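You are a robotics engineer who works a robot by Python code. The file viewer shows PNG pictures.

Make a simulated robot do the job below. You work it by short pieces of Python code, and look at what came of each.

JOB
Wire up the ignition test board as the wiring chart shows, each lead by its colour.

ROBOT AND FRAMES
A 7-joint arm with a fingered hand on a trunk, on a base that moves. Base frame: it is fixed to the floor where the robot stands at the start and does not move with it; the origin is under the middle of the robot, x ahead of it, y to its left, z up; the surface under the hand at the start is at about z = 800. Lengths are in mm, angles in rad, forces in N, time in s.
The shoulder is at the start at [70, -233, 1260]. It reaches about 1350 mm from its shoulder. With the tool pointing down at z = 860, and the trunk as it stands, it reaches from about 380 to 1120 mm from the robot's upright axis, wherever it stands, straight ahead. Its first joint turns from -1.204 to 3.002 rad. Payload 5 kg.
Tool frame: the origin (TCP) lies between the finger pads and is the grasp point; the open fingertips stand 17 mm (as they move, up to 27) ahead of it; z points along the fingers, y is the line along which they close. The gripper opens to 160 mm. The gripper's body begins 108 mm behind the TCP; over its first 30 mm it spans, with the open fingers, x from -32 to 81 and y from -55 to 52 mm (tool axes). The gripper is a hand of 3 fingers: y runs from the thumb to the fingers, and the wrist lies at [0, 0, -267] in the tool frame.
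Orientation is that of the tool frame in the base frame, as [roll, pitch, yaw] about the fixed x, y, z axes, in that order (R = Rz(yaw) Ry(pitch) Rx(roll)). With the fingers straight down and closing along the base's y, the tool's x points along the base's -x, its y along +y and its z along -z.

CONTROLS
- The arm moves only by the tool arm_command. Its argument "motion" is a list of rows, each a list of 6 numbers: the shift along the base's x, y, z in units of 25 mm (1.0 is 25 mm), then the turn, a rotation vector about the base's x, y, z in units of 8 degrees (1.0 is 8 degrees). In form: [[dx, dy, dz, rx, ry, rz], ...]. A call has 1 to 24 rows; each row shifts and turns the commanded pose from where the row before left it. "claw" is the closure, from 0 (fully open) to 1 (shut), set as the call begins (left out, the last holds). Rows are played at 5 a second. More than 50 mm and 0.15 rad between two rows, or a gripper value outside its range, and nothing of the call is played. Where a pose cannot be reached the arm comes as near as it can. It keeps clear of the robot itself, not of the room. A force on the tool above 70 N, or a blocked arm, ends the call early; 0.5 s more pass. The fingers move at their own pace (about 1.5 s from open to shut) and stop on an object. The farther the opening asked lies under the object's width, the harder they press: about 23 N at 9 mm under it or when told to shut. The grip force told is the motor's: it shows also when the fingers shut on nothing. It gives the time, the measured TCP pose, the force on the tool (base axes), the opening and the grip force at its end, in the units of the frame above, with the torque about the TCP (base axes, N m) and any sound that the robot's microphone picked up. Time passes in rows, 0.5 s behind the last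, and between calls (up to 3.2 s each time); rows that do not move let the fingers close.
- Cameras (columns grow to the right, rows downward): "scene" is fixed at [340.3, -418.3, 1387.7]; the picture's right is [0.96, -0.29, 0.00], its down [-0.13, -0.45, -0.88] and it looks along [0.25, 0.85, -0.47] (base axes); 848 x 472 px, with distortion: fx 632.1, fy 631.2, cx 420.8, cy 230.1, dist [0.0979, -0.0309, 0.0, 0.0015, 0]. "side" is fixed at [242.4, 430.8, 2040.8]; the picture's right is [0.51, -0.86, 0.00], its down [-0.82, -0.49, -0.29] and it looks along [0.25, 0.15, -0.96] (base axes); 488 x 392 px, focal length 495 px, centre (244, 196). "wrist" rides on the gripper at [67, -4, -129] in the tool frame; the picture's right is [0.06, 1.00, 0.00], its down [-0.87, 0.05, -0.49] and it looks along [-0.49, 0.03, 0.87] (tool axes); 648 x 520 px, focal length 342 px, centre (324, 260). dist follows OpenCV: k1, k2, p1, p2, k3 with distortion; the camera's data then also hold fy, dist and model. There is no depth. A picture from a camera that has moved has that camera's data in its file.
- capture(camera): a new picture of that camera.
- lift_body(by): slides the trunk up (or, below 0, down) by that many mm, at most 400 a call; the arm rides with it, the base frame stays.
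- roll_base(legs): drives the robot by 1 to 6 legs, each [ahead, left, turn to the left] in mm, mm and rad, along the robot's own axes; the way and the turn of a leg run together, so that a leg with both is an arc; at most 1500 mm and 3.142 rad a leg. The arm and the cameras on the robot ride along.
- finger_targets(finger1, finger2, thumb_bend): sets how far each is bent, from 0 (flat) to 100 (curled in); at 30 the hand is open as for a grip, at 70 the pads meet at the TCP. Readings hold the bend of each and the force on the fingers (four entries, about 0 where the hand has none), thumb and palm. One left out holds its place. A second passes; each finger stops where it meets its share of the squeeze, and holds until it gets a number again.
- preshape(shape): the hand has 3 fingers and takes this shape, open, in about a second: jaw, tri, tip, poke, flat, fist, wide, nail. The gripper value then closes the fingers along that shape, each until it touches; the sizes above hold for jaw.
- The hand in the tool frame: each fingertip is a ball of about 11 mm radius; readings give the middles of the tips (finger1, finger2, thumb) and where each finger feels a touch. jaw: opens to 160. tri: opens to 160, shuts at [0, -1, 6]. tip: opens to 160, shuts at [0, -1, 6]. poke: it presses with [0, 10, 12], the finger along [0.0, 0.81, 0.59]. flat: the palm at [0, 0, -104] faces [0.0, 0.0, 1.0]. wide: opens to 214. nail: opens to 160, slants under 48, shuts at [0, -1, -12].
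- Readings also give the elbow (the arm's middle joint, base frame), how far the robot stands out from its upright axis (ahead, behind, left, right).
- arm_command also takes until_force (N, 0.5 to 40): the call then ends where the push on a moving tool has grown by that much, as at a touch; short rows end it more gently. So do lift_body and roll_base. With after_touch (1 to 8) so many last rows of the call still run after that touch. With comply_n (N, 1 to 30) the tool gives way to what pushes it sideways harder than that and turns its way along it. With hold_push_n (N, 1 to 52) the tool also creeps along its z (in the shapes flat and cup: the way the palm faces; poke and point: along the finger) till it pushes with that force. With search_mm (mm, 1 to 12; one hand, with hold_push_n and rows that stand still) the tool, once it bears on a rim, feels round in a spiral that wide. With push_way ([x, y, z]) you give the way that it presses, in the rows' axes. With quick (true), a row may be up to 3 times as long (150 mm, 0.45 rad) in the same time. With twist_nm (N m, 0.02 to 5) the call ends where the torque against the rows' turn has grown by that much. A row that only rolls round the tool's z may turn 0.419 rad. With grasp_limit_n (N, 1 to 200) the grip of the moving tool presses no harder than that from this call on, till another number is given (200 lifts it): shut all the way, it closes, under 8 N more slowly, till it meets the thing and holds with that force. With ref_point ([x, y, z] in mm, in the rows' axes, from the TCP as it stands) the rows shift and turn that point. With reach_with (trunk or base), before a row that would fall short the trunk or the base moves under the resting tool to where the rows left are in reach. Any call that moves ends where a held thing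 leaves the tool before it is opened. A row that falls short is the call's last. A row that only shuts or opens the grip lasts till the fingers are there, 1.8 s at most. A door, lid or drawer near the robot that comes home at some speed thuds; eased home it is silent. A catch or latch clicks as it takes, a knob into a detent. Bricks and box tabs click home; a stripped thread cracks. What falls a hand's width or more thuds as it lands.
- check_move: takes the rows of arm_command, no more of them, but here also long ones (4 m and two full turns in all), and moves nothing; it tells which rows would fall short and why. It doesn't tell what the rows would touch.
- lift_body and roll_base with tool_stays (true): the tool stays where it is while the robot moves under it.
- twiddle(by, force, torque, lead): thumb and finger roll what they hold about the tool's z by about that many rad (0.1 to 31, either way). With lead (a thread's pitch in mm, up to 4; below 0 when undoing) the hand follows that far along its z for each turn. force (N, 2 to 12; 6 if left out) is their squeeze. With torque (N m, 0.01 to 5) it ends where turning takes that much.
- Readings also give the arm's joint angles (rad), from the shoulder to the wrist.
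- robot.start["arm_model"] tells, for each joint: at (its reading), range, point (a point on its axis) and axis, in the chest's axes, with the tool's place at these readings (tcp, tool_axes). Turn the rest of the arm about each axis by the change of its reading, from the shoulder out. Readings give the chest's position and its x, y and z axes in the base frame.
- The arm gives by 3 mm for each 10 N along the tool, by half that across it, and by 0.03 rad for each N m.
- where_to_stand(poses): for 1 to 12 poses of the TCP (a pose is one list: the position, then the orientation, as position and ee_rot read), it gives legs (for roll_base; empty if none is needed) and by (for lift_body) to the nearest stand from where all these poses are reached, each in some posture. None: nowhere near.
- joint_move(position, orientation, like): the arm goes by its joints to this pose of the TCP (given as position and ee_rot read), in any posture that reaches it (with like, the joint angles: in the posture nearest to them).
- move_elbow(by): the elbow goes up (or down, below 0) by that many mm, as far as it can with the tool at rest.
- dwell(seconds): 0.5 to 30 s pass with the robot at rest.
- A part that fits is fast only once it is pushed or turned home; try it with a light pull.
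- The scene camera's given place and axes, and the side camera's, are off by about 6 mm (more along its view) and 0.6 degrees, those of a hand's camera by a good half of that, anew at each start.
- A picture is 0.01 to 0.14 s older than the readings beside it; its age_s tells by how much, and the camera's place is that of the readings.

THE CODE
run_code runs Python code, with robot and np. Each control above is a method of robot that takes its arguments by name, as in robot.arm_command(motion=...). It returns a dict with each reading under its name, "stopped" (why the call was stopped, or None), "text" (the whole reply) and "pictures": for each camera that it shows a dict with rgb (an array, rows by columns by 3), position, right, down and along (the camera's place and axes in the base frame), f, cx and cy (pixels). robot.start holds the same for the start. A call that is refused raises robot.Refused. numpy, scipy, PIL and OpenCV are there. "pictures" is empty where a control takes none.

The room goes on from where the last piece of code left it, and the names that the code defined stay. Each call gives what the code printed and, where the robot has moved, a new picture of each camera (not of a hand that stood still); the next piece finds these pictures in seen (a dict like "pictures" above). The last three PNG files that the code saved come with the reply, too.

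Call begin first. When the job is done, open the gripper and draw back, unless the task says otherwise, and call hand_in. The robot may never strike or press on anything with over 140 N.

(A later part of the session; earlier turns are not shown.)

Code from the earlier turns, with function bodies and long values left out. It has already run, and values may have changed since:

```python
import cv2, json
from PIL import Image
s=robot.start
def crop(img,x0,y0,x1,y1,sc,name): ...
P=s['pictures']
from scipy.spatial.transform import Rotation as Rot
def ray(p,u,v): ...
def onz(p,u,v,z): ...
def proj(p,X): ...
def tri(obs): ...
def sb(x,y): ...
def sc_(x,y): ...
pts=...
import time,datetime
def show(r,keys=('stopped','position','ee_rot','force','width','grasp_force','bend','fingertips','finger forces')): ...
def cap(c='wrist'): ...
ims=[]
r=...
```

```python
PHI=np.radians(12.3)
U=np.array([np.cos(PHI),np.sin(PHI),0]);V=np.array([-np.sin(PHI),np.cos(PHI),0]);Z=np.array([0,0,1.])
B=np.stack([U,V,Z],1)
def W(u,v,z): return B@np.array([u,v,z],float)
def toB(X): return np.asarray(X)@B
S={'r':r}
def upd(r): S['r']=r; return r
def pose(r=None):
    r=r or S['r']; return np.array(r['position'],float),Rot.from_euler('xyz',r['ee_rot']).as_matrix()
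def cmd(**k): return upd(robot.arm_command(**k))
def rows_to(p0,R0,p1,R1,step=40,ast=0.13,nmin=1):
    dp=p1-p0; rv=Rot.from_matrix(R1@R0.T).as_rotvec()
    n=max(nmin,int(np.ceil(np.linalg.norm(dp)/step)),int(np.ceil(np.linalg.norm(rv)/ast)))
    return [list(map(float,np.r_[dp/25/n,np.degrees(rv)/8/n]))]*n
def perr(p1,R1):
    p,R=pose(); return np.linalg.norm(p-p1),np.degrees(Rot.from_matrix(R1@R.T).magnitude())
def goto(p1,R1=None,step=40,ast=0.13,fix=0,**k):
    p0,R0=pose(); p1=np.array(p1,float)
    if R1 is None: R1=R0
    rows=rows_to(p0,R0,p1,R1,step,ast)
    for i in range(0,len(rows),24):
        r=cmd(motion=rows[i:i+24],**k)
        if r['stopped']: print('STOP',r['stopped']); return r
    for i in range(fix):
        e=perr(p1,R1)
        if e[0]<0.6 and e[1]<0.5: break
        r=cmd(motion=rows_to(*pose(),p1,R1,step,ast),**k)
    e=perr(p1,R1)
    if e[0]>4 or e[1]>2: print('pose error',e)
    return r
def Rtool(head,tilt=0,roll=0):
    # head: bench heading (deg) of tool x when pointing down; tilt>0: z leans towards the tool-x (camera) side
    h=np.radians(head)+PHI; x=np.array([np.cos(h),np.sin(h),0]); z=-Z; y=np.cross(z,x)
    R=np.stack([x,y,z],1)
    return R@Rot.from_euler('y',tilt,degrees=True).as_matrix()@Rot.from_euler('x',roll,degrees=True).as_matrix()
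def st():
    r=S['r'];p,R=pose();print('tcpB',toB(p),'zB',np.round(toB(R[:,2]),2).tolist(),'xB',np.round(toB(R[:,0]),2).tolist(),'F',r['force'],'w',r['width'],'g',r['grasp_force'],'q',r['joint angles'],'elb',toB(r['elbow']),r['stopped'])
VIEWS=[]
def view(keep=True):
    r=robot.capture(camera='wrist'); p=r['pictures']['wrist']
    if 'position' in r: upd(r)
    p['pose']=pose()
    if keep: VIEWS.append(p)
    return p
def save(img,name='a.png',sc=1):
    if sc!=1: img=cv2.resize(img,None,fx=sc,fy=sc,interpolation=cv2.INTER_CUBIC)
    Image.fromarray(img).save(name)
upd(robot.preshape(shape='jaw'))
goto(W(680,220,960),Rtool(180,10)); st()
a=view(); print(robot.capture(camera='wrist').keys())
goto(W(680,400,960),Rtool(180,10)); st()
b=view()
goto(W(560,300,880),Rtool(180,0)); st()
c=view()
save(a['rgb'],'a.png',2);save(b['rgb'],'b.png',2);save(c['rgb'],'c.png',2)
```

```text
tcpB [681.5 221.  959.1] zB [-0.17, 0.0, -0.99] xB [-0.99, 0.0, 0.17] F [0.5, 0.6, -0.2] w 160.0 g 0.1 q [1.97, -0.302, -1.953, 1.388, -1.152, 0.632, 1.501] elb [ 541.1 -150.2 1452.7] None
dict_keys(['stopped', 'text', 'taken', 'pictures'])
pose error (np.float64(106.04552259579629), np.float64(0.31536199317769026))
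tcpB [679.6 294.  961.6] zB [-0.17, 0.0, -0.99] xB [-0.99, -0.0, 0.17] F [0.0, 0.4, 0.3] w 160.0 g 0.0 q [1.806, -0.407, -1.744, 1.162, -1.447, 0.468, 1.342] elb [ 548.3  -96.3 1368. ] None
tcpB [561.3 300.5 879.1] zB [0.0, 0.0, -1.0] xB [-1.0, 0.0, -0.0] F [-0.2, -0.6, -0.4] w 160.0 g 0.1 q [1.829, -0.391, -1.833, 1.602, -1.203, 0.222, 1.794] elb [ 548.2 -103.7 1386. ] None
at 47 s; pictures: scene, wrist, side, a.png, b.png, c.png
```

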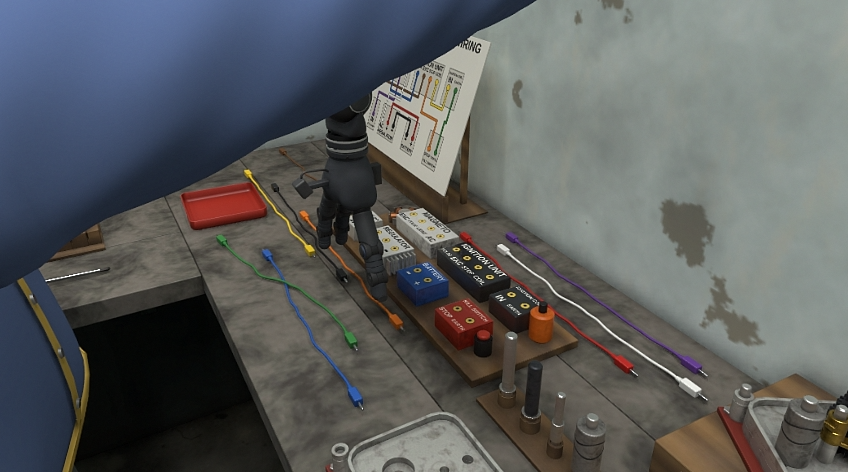

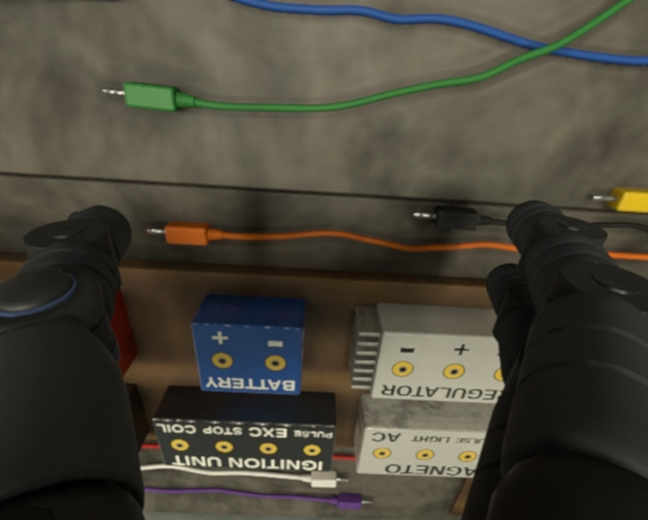

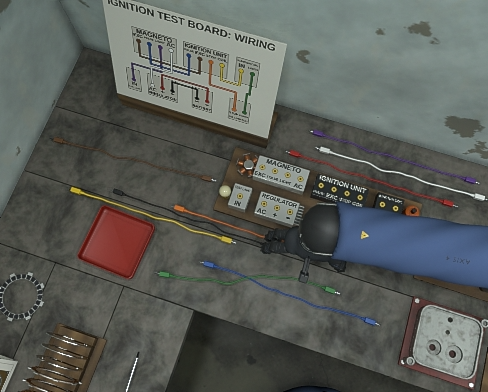

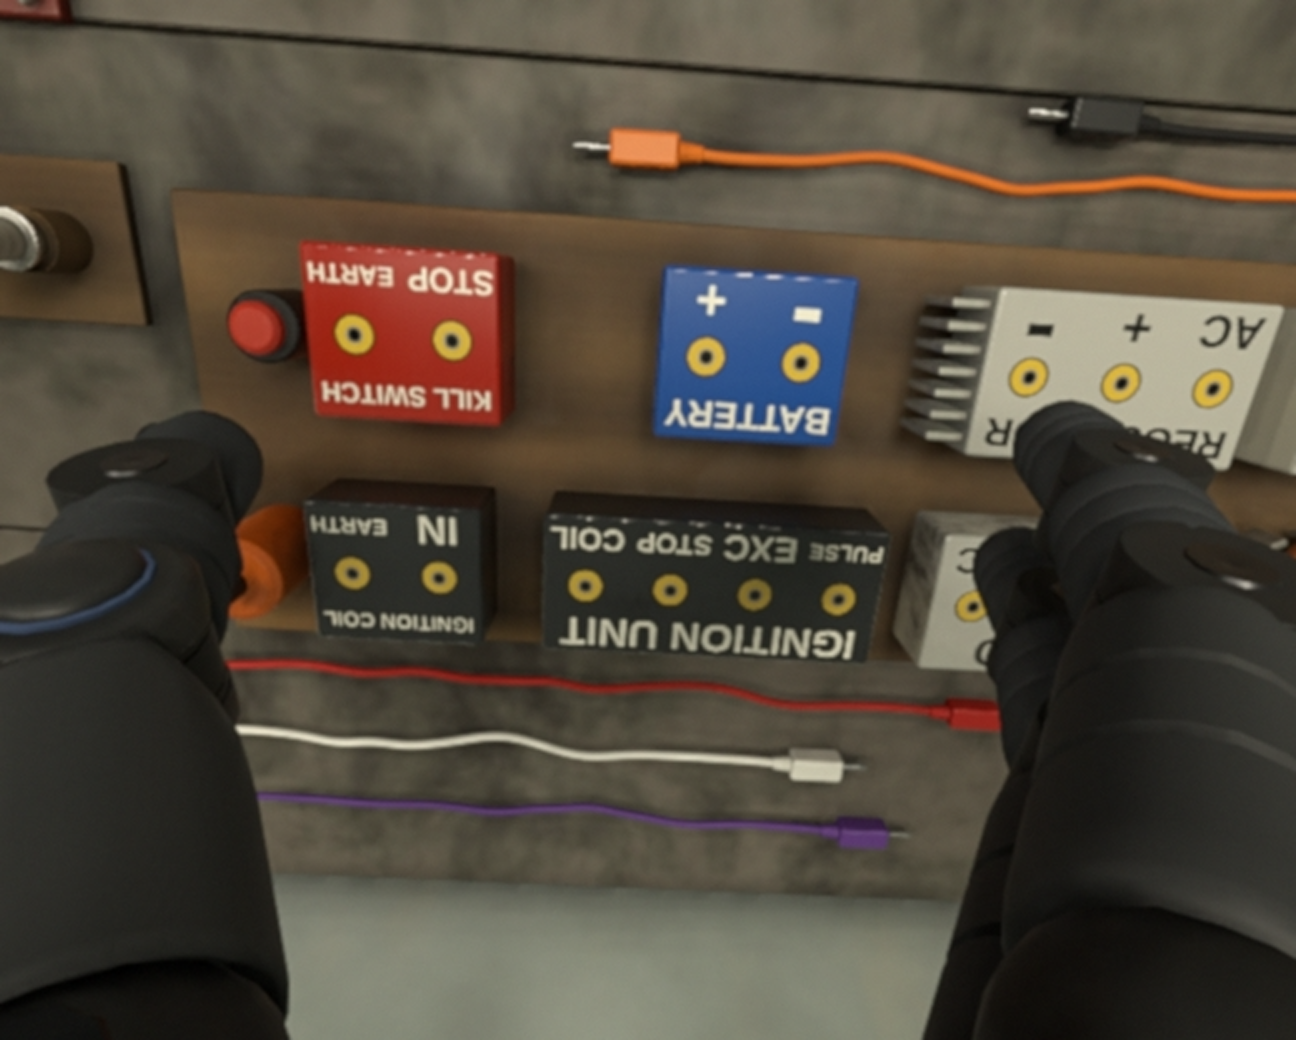

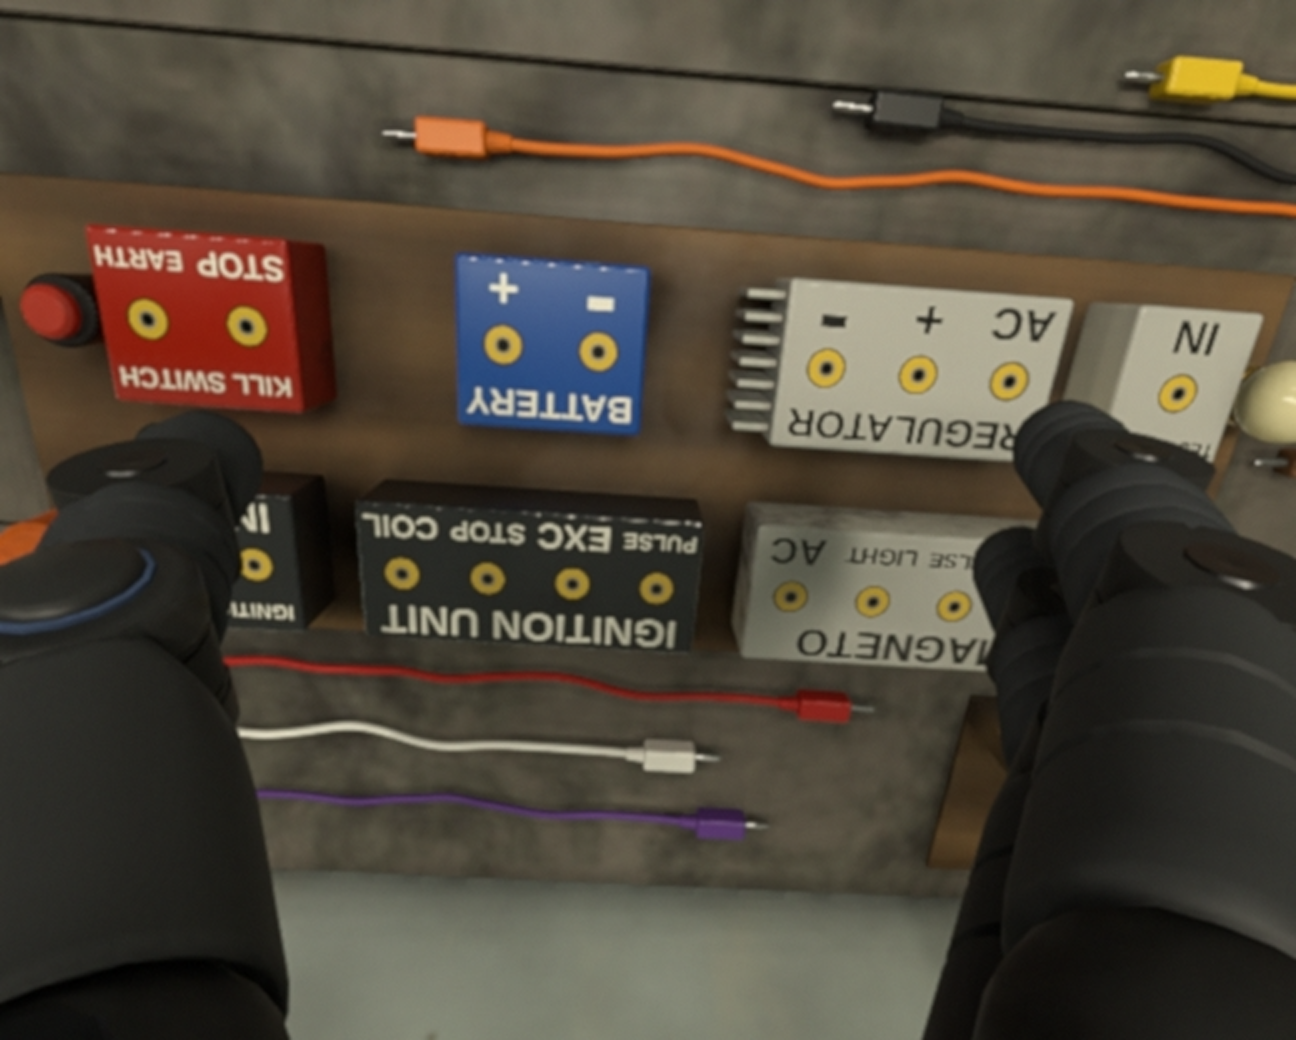

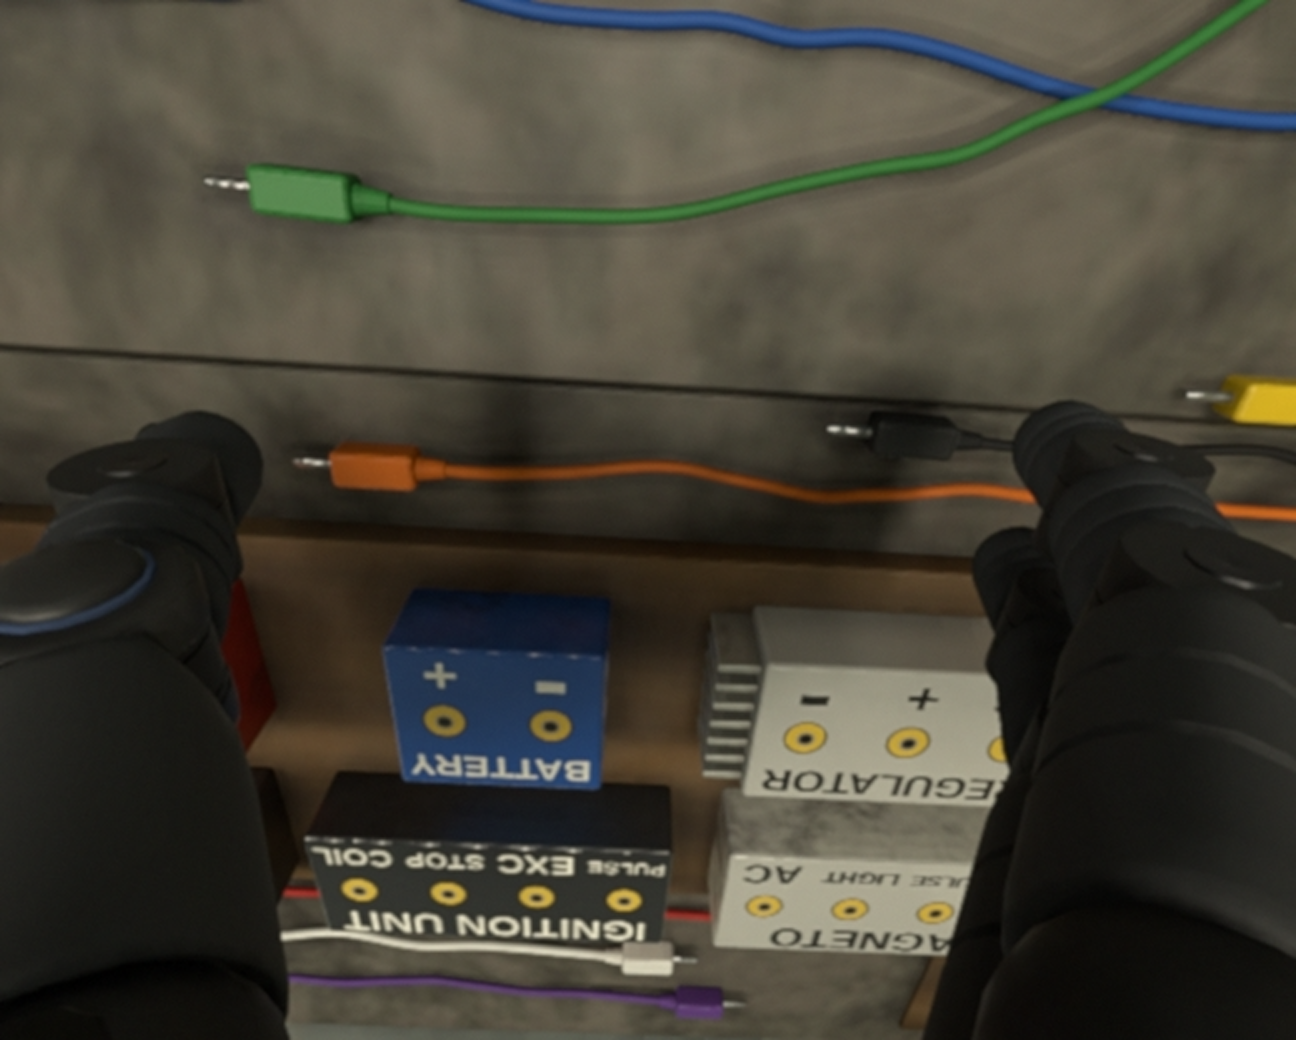

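```python
AM=s['arm_model']
Q0=np.array(AM['at']);QR=np.array(AM['range']);AP=np.array(AM['point']);AA=np.array(AM['axis']);AA/=np.linalg.norm(AA,axis=1)[:,None]
T0=np.array(AM['tcp']);RT0=Rot.from_matrix(np.array(AM['tool_axes']).T).as_matrix()
def rodr(a,t):
    K=np.array([[0,-a[2],a[1]],[a[2],0,-a[0]],[-a[1],a[0],0]]);return np.eye(3)+np.sin(t)*K+(1-np.cos(t))*K@K
def fk(q):
    R=np.eye(3);t=np.zeros(3);ps=[];ax=[]
    for i in range(7):
        ps.append(R@AP[i]+t);ax.append(R@AA[i])
        Ri=rodr(AA[i],q[i]-Q0[i]); t=t+R@(AP[i]-Ri@AP[i]); R=R@Ri
    return R@T0+t,R@RT0,np.array(ps),np.array(ax)
def chest(r=None):
    r=r or S['r']; return np.array(r['chest position']),np.array(r['chest axes']).T
r=S['r'];cp,cR=chest();p,R,ps,ax=fk(r['joint angles'])
print(cp+cR@p,r['position'],Rot.from_matrix(cR@R).as_euler('xyz').round(3).tolist(),r['ee_rot'],cp+ps@cR.T,r['elbow'],r['stands out'])
# plug size
for z in (808,815,820):
    q=[onz(c,x/2-.25,y/2-.25,z) for x,y in [(250,166),(250,209),(353,175),(353,219),(205,181),(390,203)]]
    print(z,np.linalg.norm(q[0]-q[1]),np.linalg.norm(q[0]-q[2]),np.linalg.norm((q[0]+q[1])/2-q[4]),np.linalg.norm((q[2]+q[3])/2-q[5]))
goto(W(560,280,1000),Rtool(180,0))
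ims=[]
for bnd in [0,10,20,30,40,50,60,65,70,80,90,100]:
    r=upd(robot.finger_targets(finger1=bnd,finger2=30,thumb_bend=30)); r=upd(robot.dwell(seconds=0.5)); print(bnd,r['bend'],r['fingertips'][0])
    if bnd in(0,65,80,100): ims.append(cap()['rgb'])
upd(robot.finger_targets(finger1=30))
for bnd in [0,10,20,30,40,50,60,65,70,80,90,100]:
    r=upd(robot.finger_targets(thumb_bend=bnd)); r=upd(robot.dwell(seconds=0.5)); print(bnd,r['bend'],r['fingertips'][2])
upd(robot.preshape(shape='jaw'))
save(np.vstack([np.hstack(ims[:2]),np.hstack(ims[2:])]),'a.png')
```

```text
[480.3 412.8 882.5] [484.4, 413.2, 879.1] [-3.14, 0.006, -2.932] [3.141, 0.001, -2.931] [[  69.4 -144.4 1262.5]
 [  69.3 -232.3 1262.6]
 [ 220.  -168.1 1302.4]
 [ 560.5   15.4 1382.1]
 [ 459.3  404.2 1241. ]
 [ 478.7  412.9 1149.2]
 [ 479.   412.9 1094.2]] [557.7, 15.5, 1386.0] [658.0, 280.0, 520.0, 323.0]
808 10.700656758501623 26.594540552276165 11.53958937469869 9.725485396373218
815 10.329474413062956 25.672034190205075 11.139306294307755 9.388129609581295
820 10.064344166321154 25.01310107444004 10.853389808314192 9.147161190444123
0 [0.0, 30.0, 20.0] [14.9, 125.0, -15.0]
10 [10.0, 30.0, 20.0] [14.8, 115.2, -6.8]
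20 [20.0, 30.0, 25.0] [15.3, 103.2, -0.2]
30 [30.0, 30.0, 25.0] [15.3, 91.1, 5.2]
40 [40.0, 30.0, 30.0] [15.0, 70.7, 7.4]
50 [50.0, 30.0, 30.0] [14.8, 51.1, 5.8]
60 [60.0, 30.0, 32.0] [15.4, 31.3, 5.2]
65 [65.0, 30.0, 31.0] [14.3, 20.8, 5.5]
70 [70.0, 30.0, 30.0] [15.7, 11.0, 7.2]
80 [80.0, 30.0, 30.0] [14.4, -9.5, -9.9]
90 [90.0, 30.0, 31.0] [14.7, -20.9, -30.3]
100 [100.0, 30.0, 30.0] [15.3, -25.2, -52.6]
0 [50.0, 30.0, 25.0] [0.6, -117.2, -11.2]
10 [34.0, 30.0, 26.0] [-0.1, -110.8, -5.6]
20 [30.0, 30.0, 15.0] [-0.3, -104.6, -2.2]
30 [30.0, 30.0, 25.0] [0.2, -92.6, 4.7]
40 [30.0, 30.0, 31.0] [0.2, -94.9, 0.6]
50 [30.0, 30.0, 36.0] [0.8, -68.5, 7.8]
60 [30.0, 30.0, 60.0] [-0.2, -27.3, 3.4]
65 [30.0, 30.0, 66.0] [-0.3, -20.2, 3.5]
70 [30.0, 30.0, 70.0] [0.3, -11.0, 5.2]
80 [30.0, 30.0, 80.0] [0.1, 7.3, -7.0]
90 [30.0, 30.0, 90.0] [0.0, 21.2, -20.0]
100 [30.0, 30.0, 99.0] [-0.2, 32.4, -42.8]
at 90 s; pictures: scene, wrist, side, a.png
```

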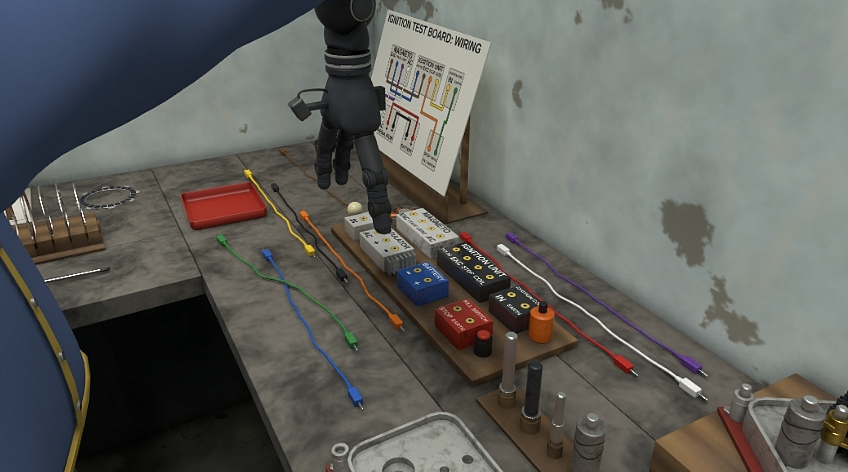

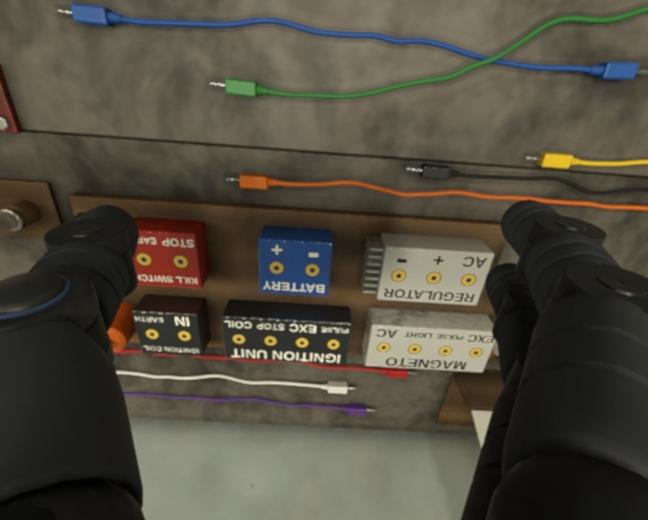

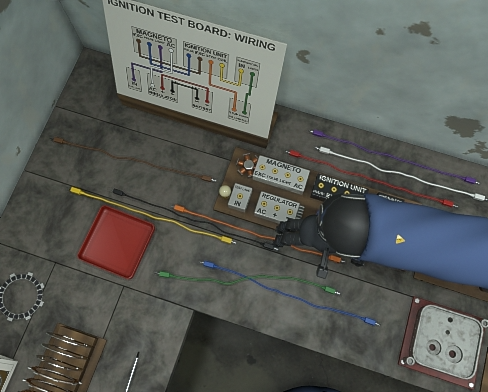

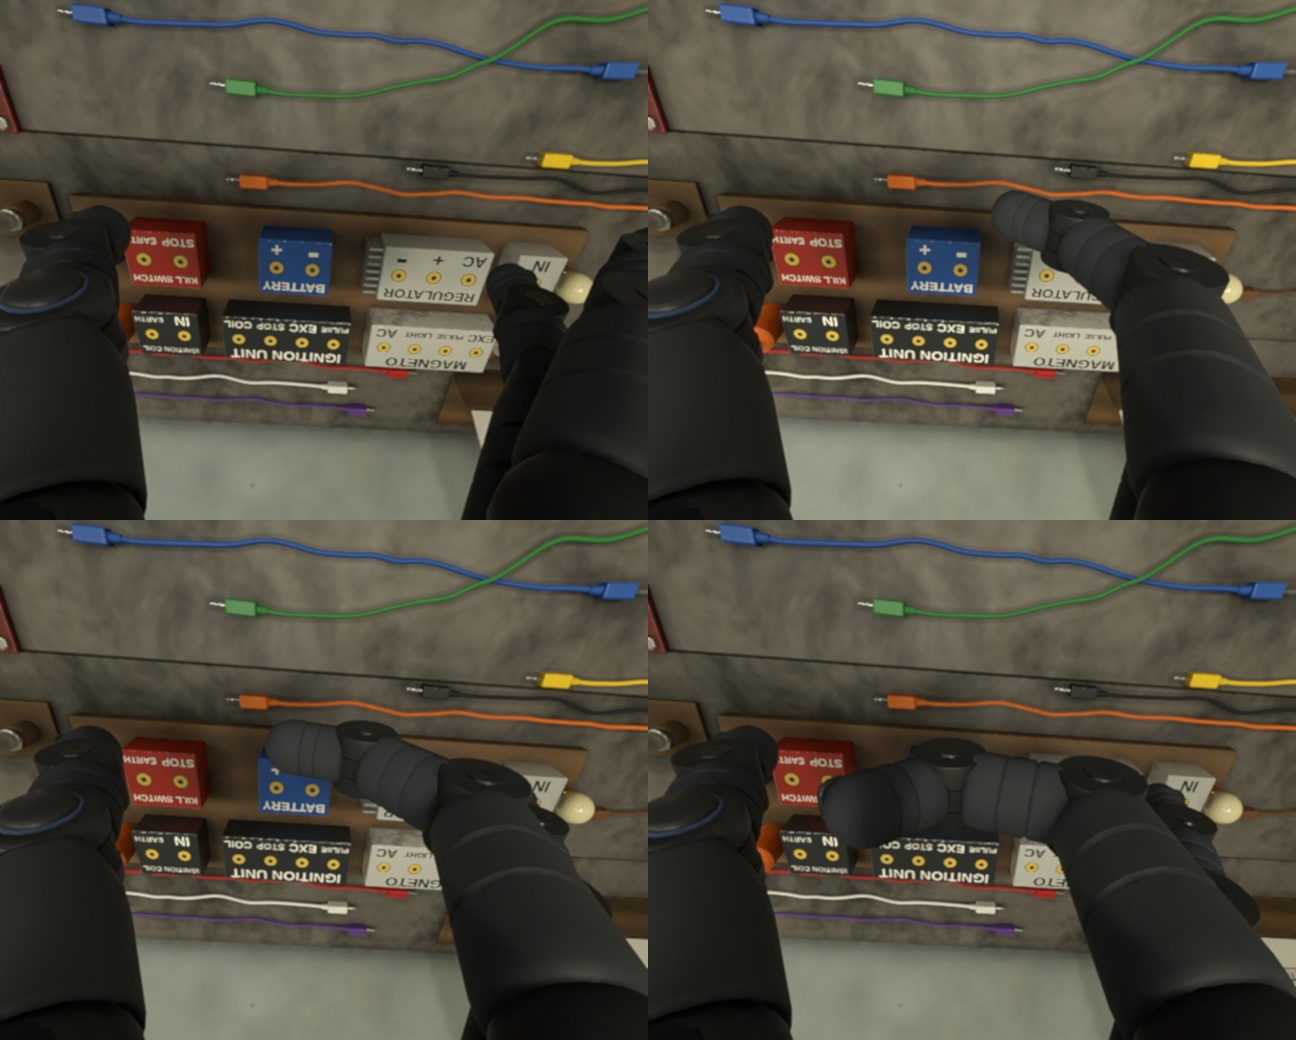

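```python
for (u,v,z,h,t,ro) in [(660,180,920,180,0,0),(720,250,930,180,25,0),(640,230,930,180,-15,0),(700,250,930,135,10,0),(700,230,930,225,10,0),(700,260,930,270,10,0),(700,230,930,270,-15,0),(700,220,930,270,30,0),(690,230,960,315,10,0),(690,230,960,270,10,0),(690,230,960,200,10,0),(690,230,960,130,10,0)]:
    goto(W(u,v,z),Rtool(h,t,ro)); upd(robot.dwell(seconds=0.5)); st(); view()
print(len(VIEWS))
ims=[v['rgb'] for v in VIEWS[3:15]]
save(np.vstack([np.hstack(ims[i:i+4]) for i in (0,4,8)]),'a.png',0.7)
```

```text
tcpB [661.2 179.  918.4] zB [-0.0, -0.0, -1.0] xB [-1.0, -0.0, 0.0] F [0.2, 0.6, -0.2] w 160.0 g 0.1 q [1.922, -0.201, -1.915, 1.621, -1.141, 0.321, 1.613] elb [ 553.8 -209.7 1432.1] None
pose error (np.float64(19.49415272101318), np.float64(4.833799488869698))
tcpB [707.4 235.3 928.5] zB [-0.34, 0.0, -0.94] xB [-0.94, 0.0, 0.34] F [0.9, -0.1, -0.1] w 160.0 g 0.1 q [1.791, -0.405, -1.913, 1.023, -1.452, 0.716, 1.154] elb [ 552.9 -101.4 1357.2] None
pose error (np.float64(4.299871516669779), np.float64(0.4304825823967284))
tcpB [636.5 228.1 928.6] zB [0.26, 0.01, -0.97] xB [-0.97, 0.0, -0.26] F [-1.0, -0.7, 0.6] w 160.0 g 0.1 q [1.944, -0.274, -1.854, 1.749, -1.189, 0.023, 1.815] elb [ 543.4 -166.  1439.6] None
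tcpB [701.  249.5 933.3] zB [-0.13, 0.12, -0.98] xB [-0.7, 0.69, 0.18] F [-0.3, 0.2, 0.6] w 160.0 g 0.1 q [1.798, -0.255, -1.799, 1.347, -1.234, 0.417, 2.211] elb [ 565.8 -183.5 1372.1] None
tcpB [700.6 231.6 928.4] zB [-0.12, -0.12, -0.99] xB [-0.7, -0.7, 0.17] F [0.6, 0.5, 0.4] w 160.0 g 0.0 q [1.89, -0.405, -1.934, 1.227, -1.353, 0.538, 0.592] elb [ 543.4  -97.7 1402.4] None
pose error (np.float64(22.7673914056218), np.float64(32.222410801792954))
tcpB [698.2 237.5 928.1] zB [-0.09, -0.14, -0.99] xB [-0.53, -0.83, 0.17] F [0.5, -0.2, 0.6] w 160.0 g 0.0 q [1.831, -0.41, -1.855, 1.203, -1.456, 0.422, 0.342] elb [ 551.9  -93.7 1377. ] None
tcpB [700.2 229.3 930.9] zB [0.0, 0.26, -0.96] xB [-0.0, -0.96, -0.26] F [-0.7, -0.2, -0.7] w 160.0 g 0.1 q [1.833, -0.115, -1.843, 1.581, -0.991, 0.264, -0.012] elb [ 567.4 -258.5 1390.5] None
pose error (np.float64(3.4118838683938835), np.float64(18.942697235628973))
tcpB [700.2 223.3 928.9] zB [-0.0, -0.19, -0.98] xB [-0.0, -0.98, 0.19] F [0.5, 0.3, -0.6] w 160.0 g 0.0 q [1.862, -0.403, -1.868, 1.278, -1.452, 0.347, -0.155] elb [ 546.8  -92.8 1393.1] None
tcpB [690.3 228.8 959.9] zB [0.13, -0.13, -0.98] xB [0.7, -0.69, 0.18] F [0.1, -0.8, 0.5] w 160.0 g 0.1 q [2.049, -0.375, -1.953, 1.489, -1.187, 0.363, -0.724] elb [ 516.4 -106.4 1483.3] None
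tcpB [690.2 229.9 960.6] zB [0.0, -0.17, -0.98] xB [0.0, -0.98, 0.17] F [0.3, -0.3, 0.2] w 160.0 g 0.1 q [1.976, -0.412, -1.92, 1.335, -1.342, 0.463, -0.091] elb [ 528.9  -90.7 1443.5] None
tcpB [690.6 230.2 958.2] zB [-0.16, -0.06, -0.98] xB [-0.92, -0.34, 0.17] F [0.4, 0.2, -1.4] w 160.0 g 0.1 q [1.951, -0.368, -1.941, 1.281, -1.274, 0.632, 1.061] elb [ 537.3 -116.2 1434.2] None
tcpB [689.5 231.5 960.2] zB [-0.11, 0.13, -0.99] xB [-0.63, 0.76, 0.17] F [0.4, 0.2, 0.3] w 160.0 g 0.1 q [1.84, -0.199, -1.775, 1.44, -1.223, 0.417, 2.349] elb [ 565.3 -210.7 1397.1] None
15
at 123 s; pictures: scene, wrist, side, a.png
```

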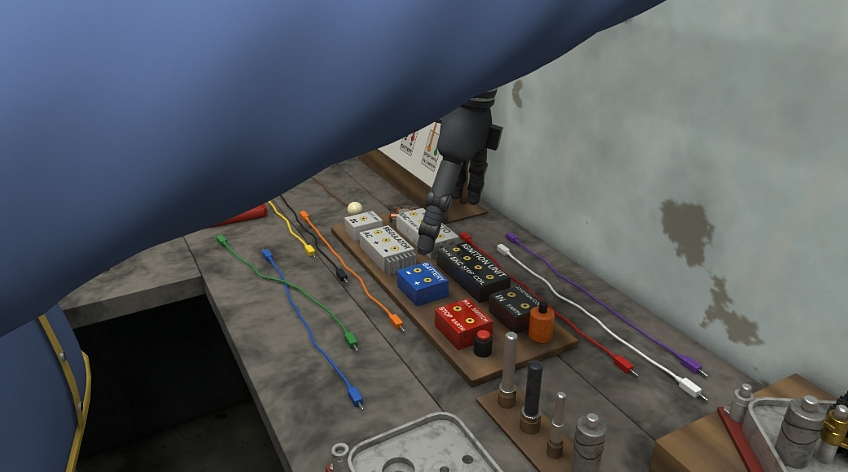

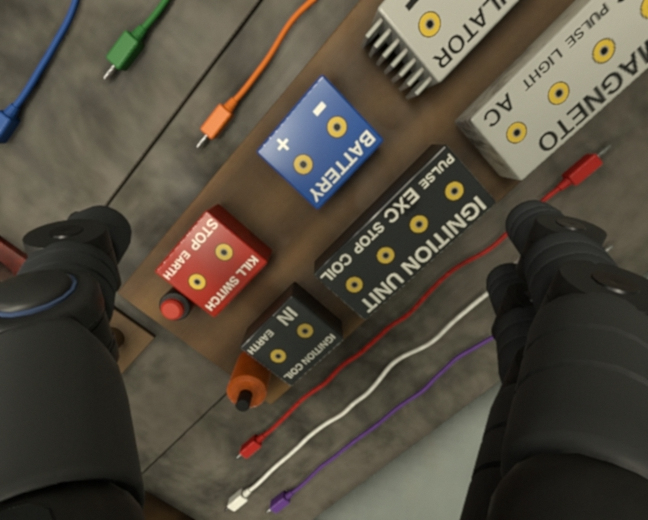

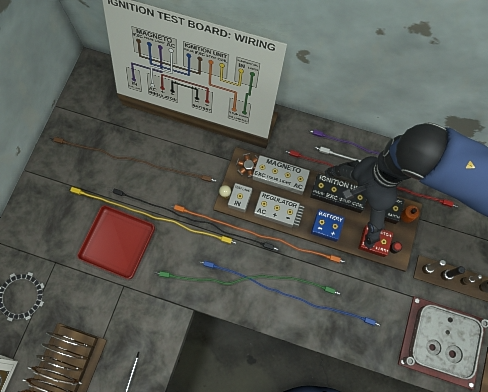

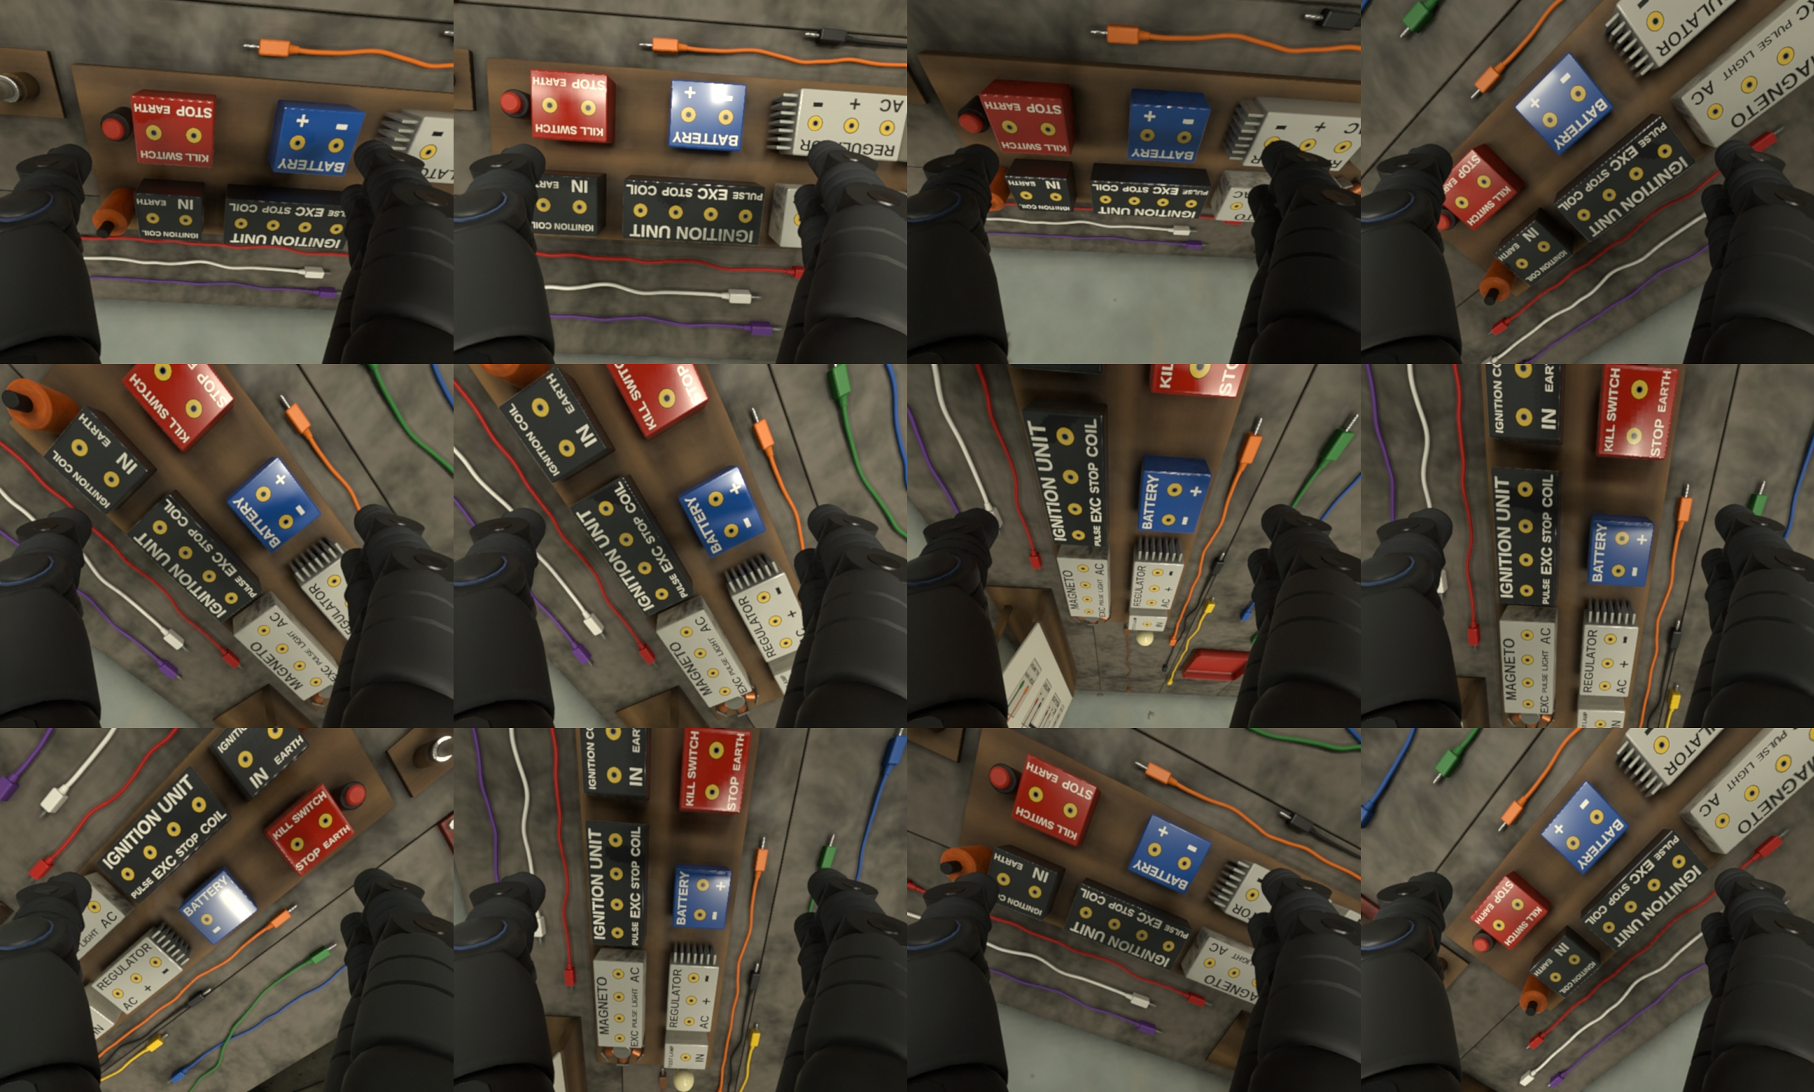

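```python
from scipy.optimize import least_squares
names=['mEXC','mPULSE','mLIGHT','mAC','iPULSE','iEXC','iSTOP','iCOIL','cIN','cE','lamp','rAC','r+','r-','b-','b+','kSTOP','kE']
vv=[463,430,397,364,309,275,242,208,151,117.5,493,430,396.5,363,281,248,159,125]
SK=np.array([W(755 if i<10 else 665,vv[i],850) for i in range(18)])
def rings(img):
    hsv=cv2.cvtColor(img,cv2.COLOR_RGB2HSV)
    m=((hsv[...,0]>=17)&(hsv[...,0]<=32)&(hsv[...,1]>95)&(hsv[...,2]>95)).astype(np.uint8)
    cs,hi=cv2.findContours(m,cv2.RETR_CCOMP,cv2.CHAIN_APPROX_NONE)
    out=[]
    f=img.astype(float); yel=(f[...,0]+f[...,1])/2-f[...,2]
    for c_,h in zip(cs,hi[0] if hi is not None else []):
        if h[3]!=-1 or len(c_)<14: continue
        A=cv2.contourArea(c_)
        if A<35 or A>4000: continue
        (x,y),(a,b),an=cv2.fitEllipse(c_)
        if abs(np.pi*a*b/4/A-1)>0.07 or min(a,b)/max(a,b)<0.35: continue
        if h[2]==-1 and A>150: continue
        if x-max(a,b)/2<1 or y-max(a,b)/2<1 or x+max(a,b)/2>img.shape[1]-2 or y+max(a,b)/2>img.shape[0]-2: continue
        mm=np.zeros(m.shape,np.uint8);cv2.drawContours(mm,[c_],-1,1,-1);ys,xs=np.nonzero(mm)
        out.append((xs.mean(),ys.mean(),max(a,b)))
    return np.array(out).reshape(-1,3)
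HE=np.zeros(7)
def cor(p,he=None):
    he=HE if he is None else he
    C=np.stack([p['right'],p['down'],p['along']],1); C=Rot.from_matrix(C).as_matrix()
    C2=C@Rot.from_rotvec(he[3:6]).as_matrix()
    q=dict(p);q.update(position=np.array(p['position'])+C@he[:3],right=C2[:,0],down=C2[:,1],along=C2[:,2],f=p['f']*(1+he[6]))
    return q
def match(p,det,thr):
    pr=proj(p,SK);o=[]
    for i,x in enumerate(pr):
        if len(det)==0: break
        d=np.linalg.norm(det[:,:2]-x,axis=1);j=d.argmin()
        if d[j]<thr and np.linalg.norm(pr-det[j,:2],axis=1).argmin()==i: o.append((i,det[j,0],det[j,1]))
    return o
AV=VIEWS+[P['wrist'],seen['wrist']]
DET=[rings(p['rgb']) for p in AV]
for it,thr in enumerate([22,8,3]):
    OB=[match(cor(p),d,thr) for p,d in zip(AV,DET)]
    def res(x):
        he=x[:7];X=x[7:].reshape(-1,3);o=[]
        for p,ob in zip(AV,OB):
            if ob:
                ob=np.array(ob);o.append((proj(cor(p,he),X[ob[:,0].astype(int)])-ob[:,1:]).ravel())
        return np.concatenate(o+[[he[6]*1000],(X-SK).ravel()*0.01])
    so=least_squares(res,np.r_[HE,SK.ravel()],loss='soft_l1',x_scale=np.r_[1,1,1,.003,.003,.003,.003,np.ones(54)])
    HE=so.x[:7];SK=so.x[7:].reshape(-1,3)
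    print([len(o) for o in OB],np.sqrt(np.mean(so.fun[:-55]**2)),HE[:3],np.degrees(HE[3:6]).round(2).tolist(),HE[6])
for n,x in zip(names,SK): print(n,toB(x))
for p,ob in zip(AV,OB):
    ob=np.array(ob);e=proj(cor(p),SK[ob[:,0].astype(int)])-ob[:,1:];print(e.mean(0).round(2).tolist(),e.std(0).round(2).tolist())
```

```text
[14, 16, 11, 11, 13, 13, 14, 14, 16, 14, 15, 12, 17, 13, 14, 17, 14] 0.9356333275707599 [ 2.8 -0.2  3.6] [0.35, 0.11, -0.08] -0.00024194280019906826
[14, 16, 11, 11, 13, 13, 14, 14, 16, 14, 15, 12, 17, 13, 14, 17, 14] 0.9356435332646885 [ 2.8 -0.2  3.6] [0.35, 0.11, -0.08] -0.00024201794374258627
[14, 16, 11, 11, 13, 13, 13, 14, 16, 14, 15, 12, 17, 13, 14, 17, 14] 0.926780140757063 [ 2.8 -0.2  3.6] [0.36, 0.1, -0.07] -0.00018033969972332654
mEXC [754.1 462.4 844.9]
mPULSE [753.6 426.4 847.1]
mLIGHT [753.3 392.5 847.1]
mAC [753.4 358.8 846.7]
iPULSE [753.  304.  846.8]
iEXC [752.8 270.2 846.8]
iSTOP [752.6 236.3 846.8]
iCOIL [752.4 202.4 846.8]
cIN [752.2 144.8 846.9]
cE [751.5 111.  847.3]
lamp [662.5 491.7 845.4]
rAC [661.9 427.3 846.4]
r+ [661.7 393.  847. ]
r- [661.5 359.  847.5]
b- [661.2 276.6 847. ]
b+ [661.  242.6 847.1]
kSTOP [660.7 153.1 847.1]
kE [660.3 119.4 847.6]
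[-0.38, 0.21] [0.47, 0.19]
[0.88, -0.54] [0.3, 0.16]
[-0.46, -0.01] [0.32, 0.32]
[0.22, -0.75] [0.22, 0.15]
[0.75, 1.71] [0.27, 0.25]
[-0.24, 0.46] [0.21, 0.24]
[-1.58, -0.54] [0.45, 0.26]
[-1.59, -1.56] [0.35, 0.24]
[0.77, 0.29] [0.23, 0.18]
[-0.56, 0.69] [0.26, 0.44]
[-1.2, -0.55] [0.24, 0.5]
[0.78, 1.4] [0.24, 0.26]
[0.94, -0.16] [0.28, 0.24]
[-1.81, 1.53] [0.38, 0.38]
[0.67, -0.17] [0.33, 0.17]
[0.13, -0.4] [0.31, 0.11]
[0.68, -0.17] [0.33, 0.16]
at 123 s; pictures: none, as the robot has not moved
```

```python
# regularised socket layout
sb_=toB(SK); vv=np.array([460.3,426.4,392.6,358.8,304.0,270.1,236.3,202.4,144.8,111.0,491.0,426.9,393.0,359.1,276.5,242.6,153.2,119.4])
uu=np.where(np.arange(18)<10,753.0+(vv-304)*0.0052,661.3+(vv-304)*0.0052)
SK=np.array([W(a,b,847.0) for a,b in zip(uu,vv)]); SI={n:i for i,n in enumerate(names)}
# camera in the tool frame
Cs=[];Ps=[]
for p in VIEWS:
    q=cor(p);tp,tR=p['pose'];Ps.append(tR.T@(q['position']-tp));Cs.append(Rot.from_matrix(tR.T@np.stack([q['right'],q['down'],q['along']],1)))
CP=np.mean(Ps,0);CR=Rot.concatenate(Cs).mean().as_matrix();print(CP,np.std(Ps,0),CR.round(3).tolist())
CT=dict(position=CP,right=CR[:,0],down=CR[:,1],along=CR[:,2],f=342.2,cx=324.,cy=260.)
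def onplane(p,u,v,n,d):
    o,dd=ray(p,u,v);n=np.array(n,float);return o+dd*(d-o@n)/(dd@n)
for nm,px in {'65dip':(432,210),'65pip':(532,264),'80dip':(367,214),'80pip':(487,254),'100dip':(302,231),'100pip':(455,256)}.items(): print(nm,onplane(CT,*px,[1,0,0],26))
goto(W(520,60,1130),Rtool(240,0)); st()
ims=[];ws=[]
upd(robot.preshape(shape='tip'))
for f in [(50,50,50),(50,100,50),(67,100,67),(67,90,67)]:
    upd(robot.finger_targets(finger1=f[0],finger2=f[1],thumb_bend=f[2])); r=upd(robot.dwell(seconds=1.0)); show(r,('bend','fingertips','finger forces','width'))
    pc=cap('scene'); c0=proj(pc,pose()[0])[0].astype(int); print(c0)
    im=cv2.copyMakeBorder(pc['rgb'],300,300,300,300,0)
    ims.append(im[c0[1]+300-200:c0[1]+300+50,c0[0]+300-125:c0[0]+300+125]); ws.append(cap()['rgb'])
save(np.vstack([np.hstack(ims[:2]),np.hstack(ims[2:])]),'a.png',2.6)
save(np.vstack([np.hstack(ws[:2]),np.hstack(ws[2:])]),'b.png')
```

```text
[  66.4   -1.9 -126.8] [0.6 1.4 0.7] [[0.064, -0.872, -0.485], [0.998, 0.056, 0.032], [-0.001, -0.486, 0.874]]
65dip [ 26.   38.6 -13.8]
65pip [ 26.   54.6 -50.1]
80dip [ 26.   14.9 -21.5]
80pip [ 26.   44.6 -45.8]
100dip [ 26.   -5.5 -37.9]
100pip [ 26.   35.1 -48. ]
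tcpB [ 517.2   57.5 1130.3] zB [-0.0, -0.0, -1.0] xB [-0.5, -0.87, 0.0] F [0.6, 0.1, -0.2] w 160.0 g 0.1 q [2.271, 0.099, -1.745, 2.08, -1.119, 0.553, 0.78] elb [ 437.4 -354.7 1616.2] None
{'bend': [48.0, 49.0, 45.0], 'fingertips': [[14.5, 53.9, 7.0], [-15.6, 51.6, 7.3], [0.2, -64.6, 7.5]], 'finger forces': [0.0, 0.0, 0.0, 0.1, 0.0, 0.0], 'width': 103.6}
[399 177]
{'bend': [50.0, 92.0, 40.0], 'fingertips': [[14.9, 51.2, 6.9], [-14.8, -25.6, -33.0], [-0.5, -51.0, 5.6]], 'finger forces': [0.0, 0.0, 0.1, 0.0, 0.1, 0.0], 'width': 88.3}
[399 177]
{'bend': [66.0, 100.0, 68.0], 'fingertips': [[14.7, 17.4, 7.0], [-15.0, -25.7, -51.7], [-0.6, -9.3, -4.5]], 'finger forces': [0.0, 0.0, 0.1, 0.1, 0.1, 0.0], 'width': 17.2}
[399 177]
{'bend': [66.0, 92.0, 67.0], 'fingertips': [[14.7, 17.4, 7.0], [-15.5, -23.2, -35.9], [-0.1, -9.9, -4.3]], 'finger forces': [0.0, 0.1, 0.1, 0.0, 0.1, 0.0], 'width': 18.1}
[399 177]
at 137 s; pictures: scene, wrist, side, a.png, b.png
```

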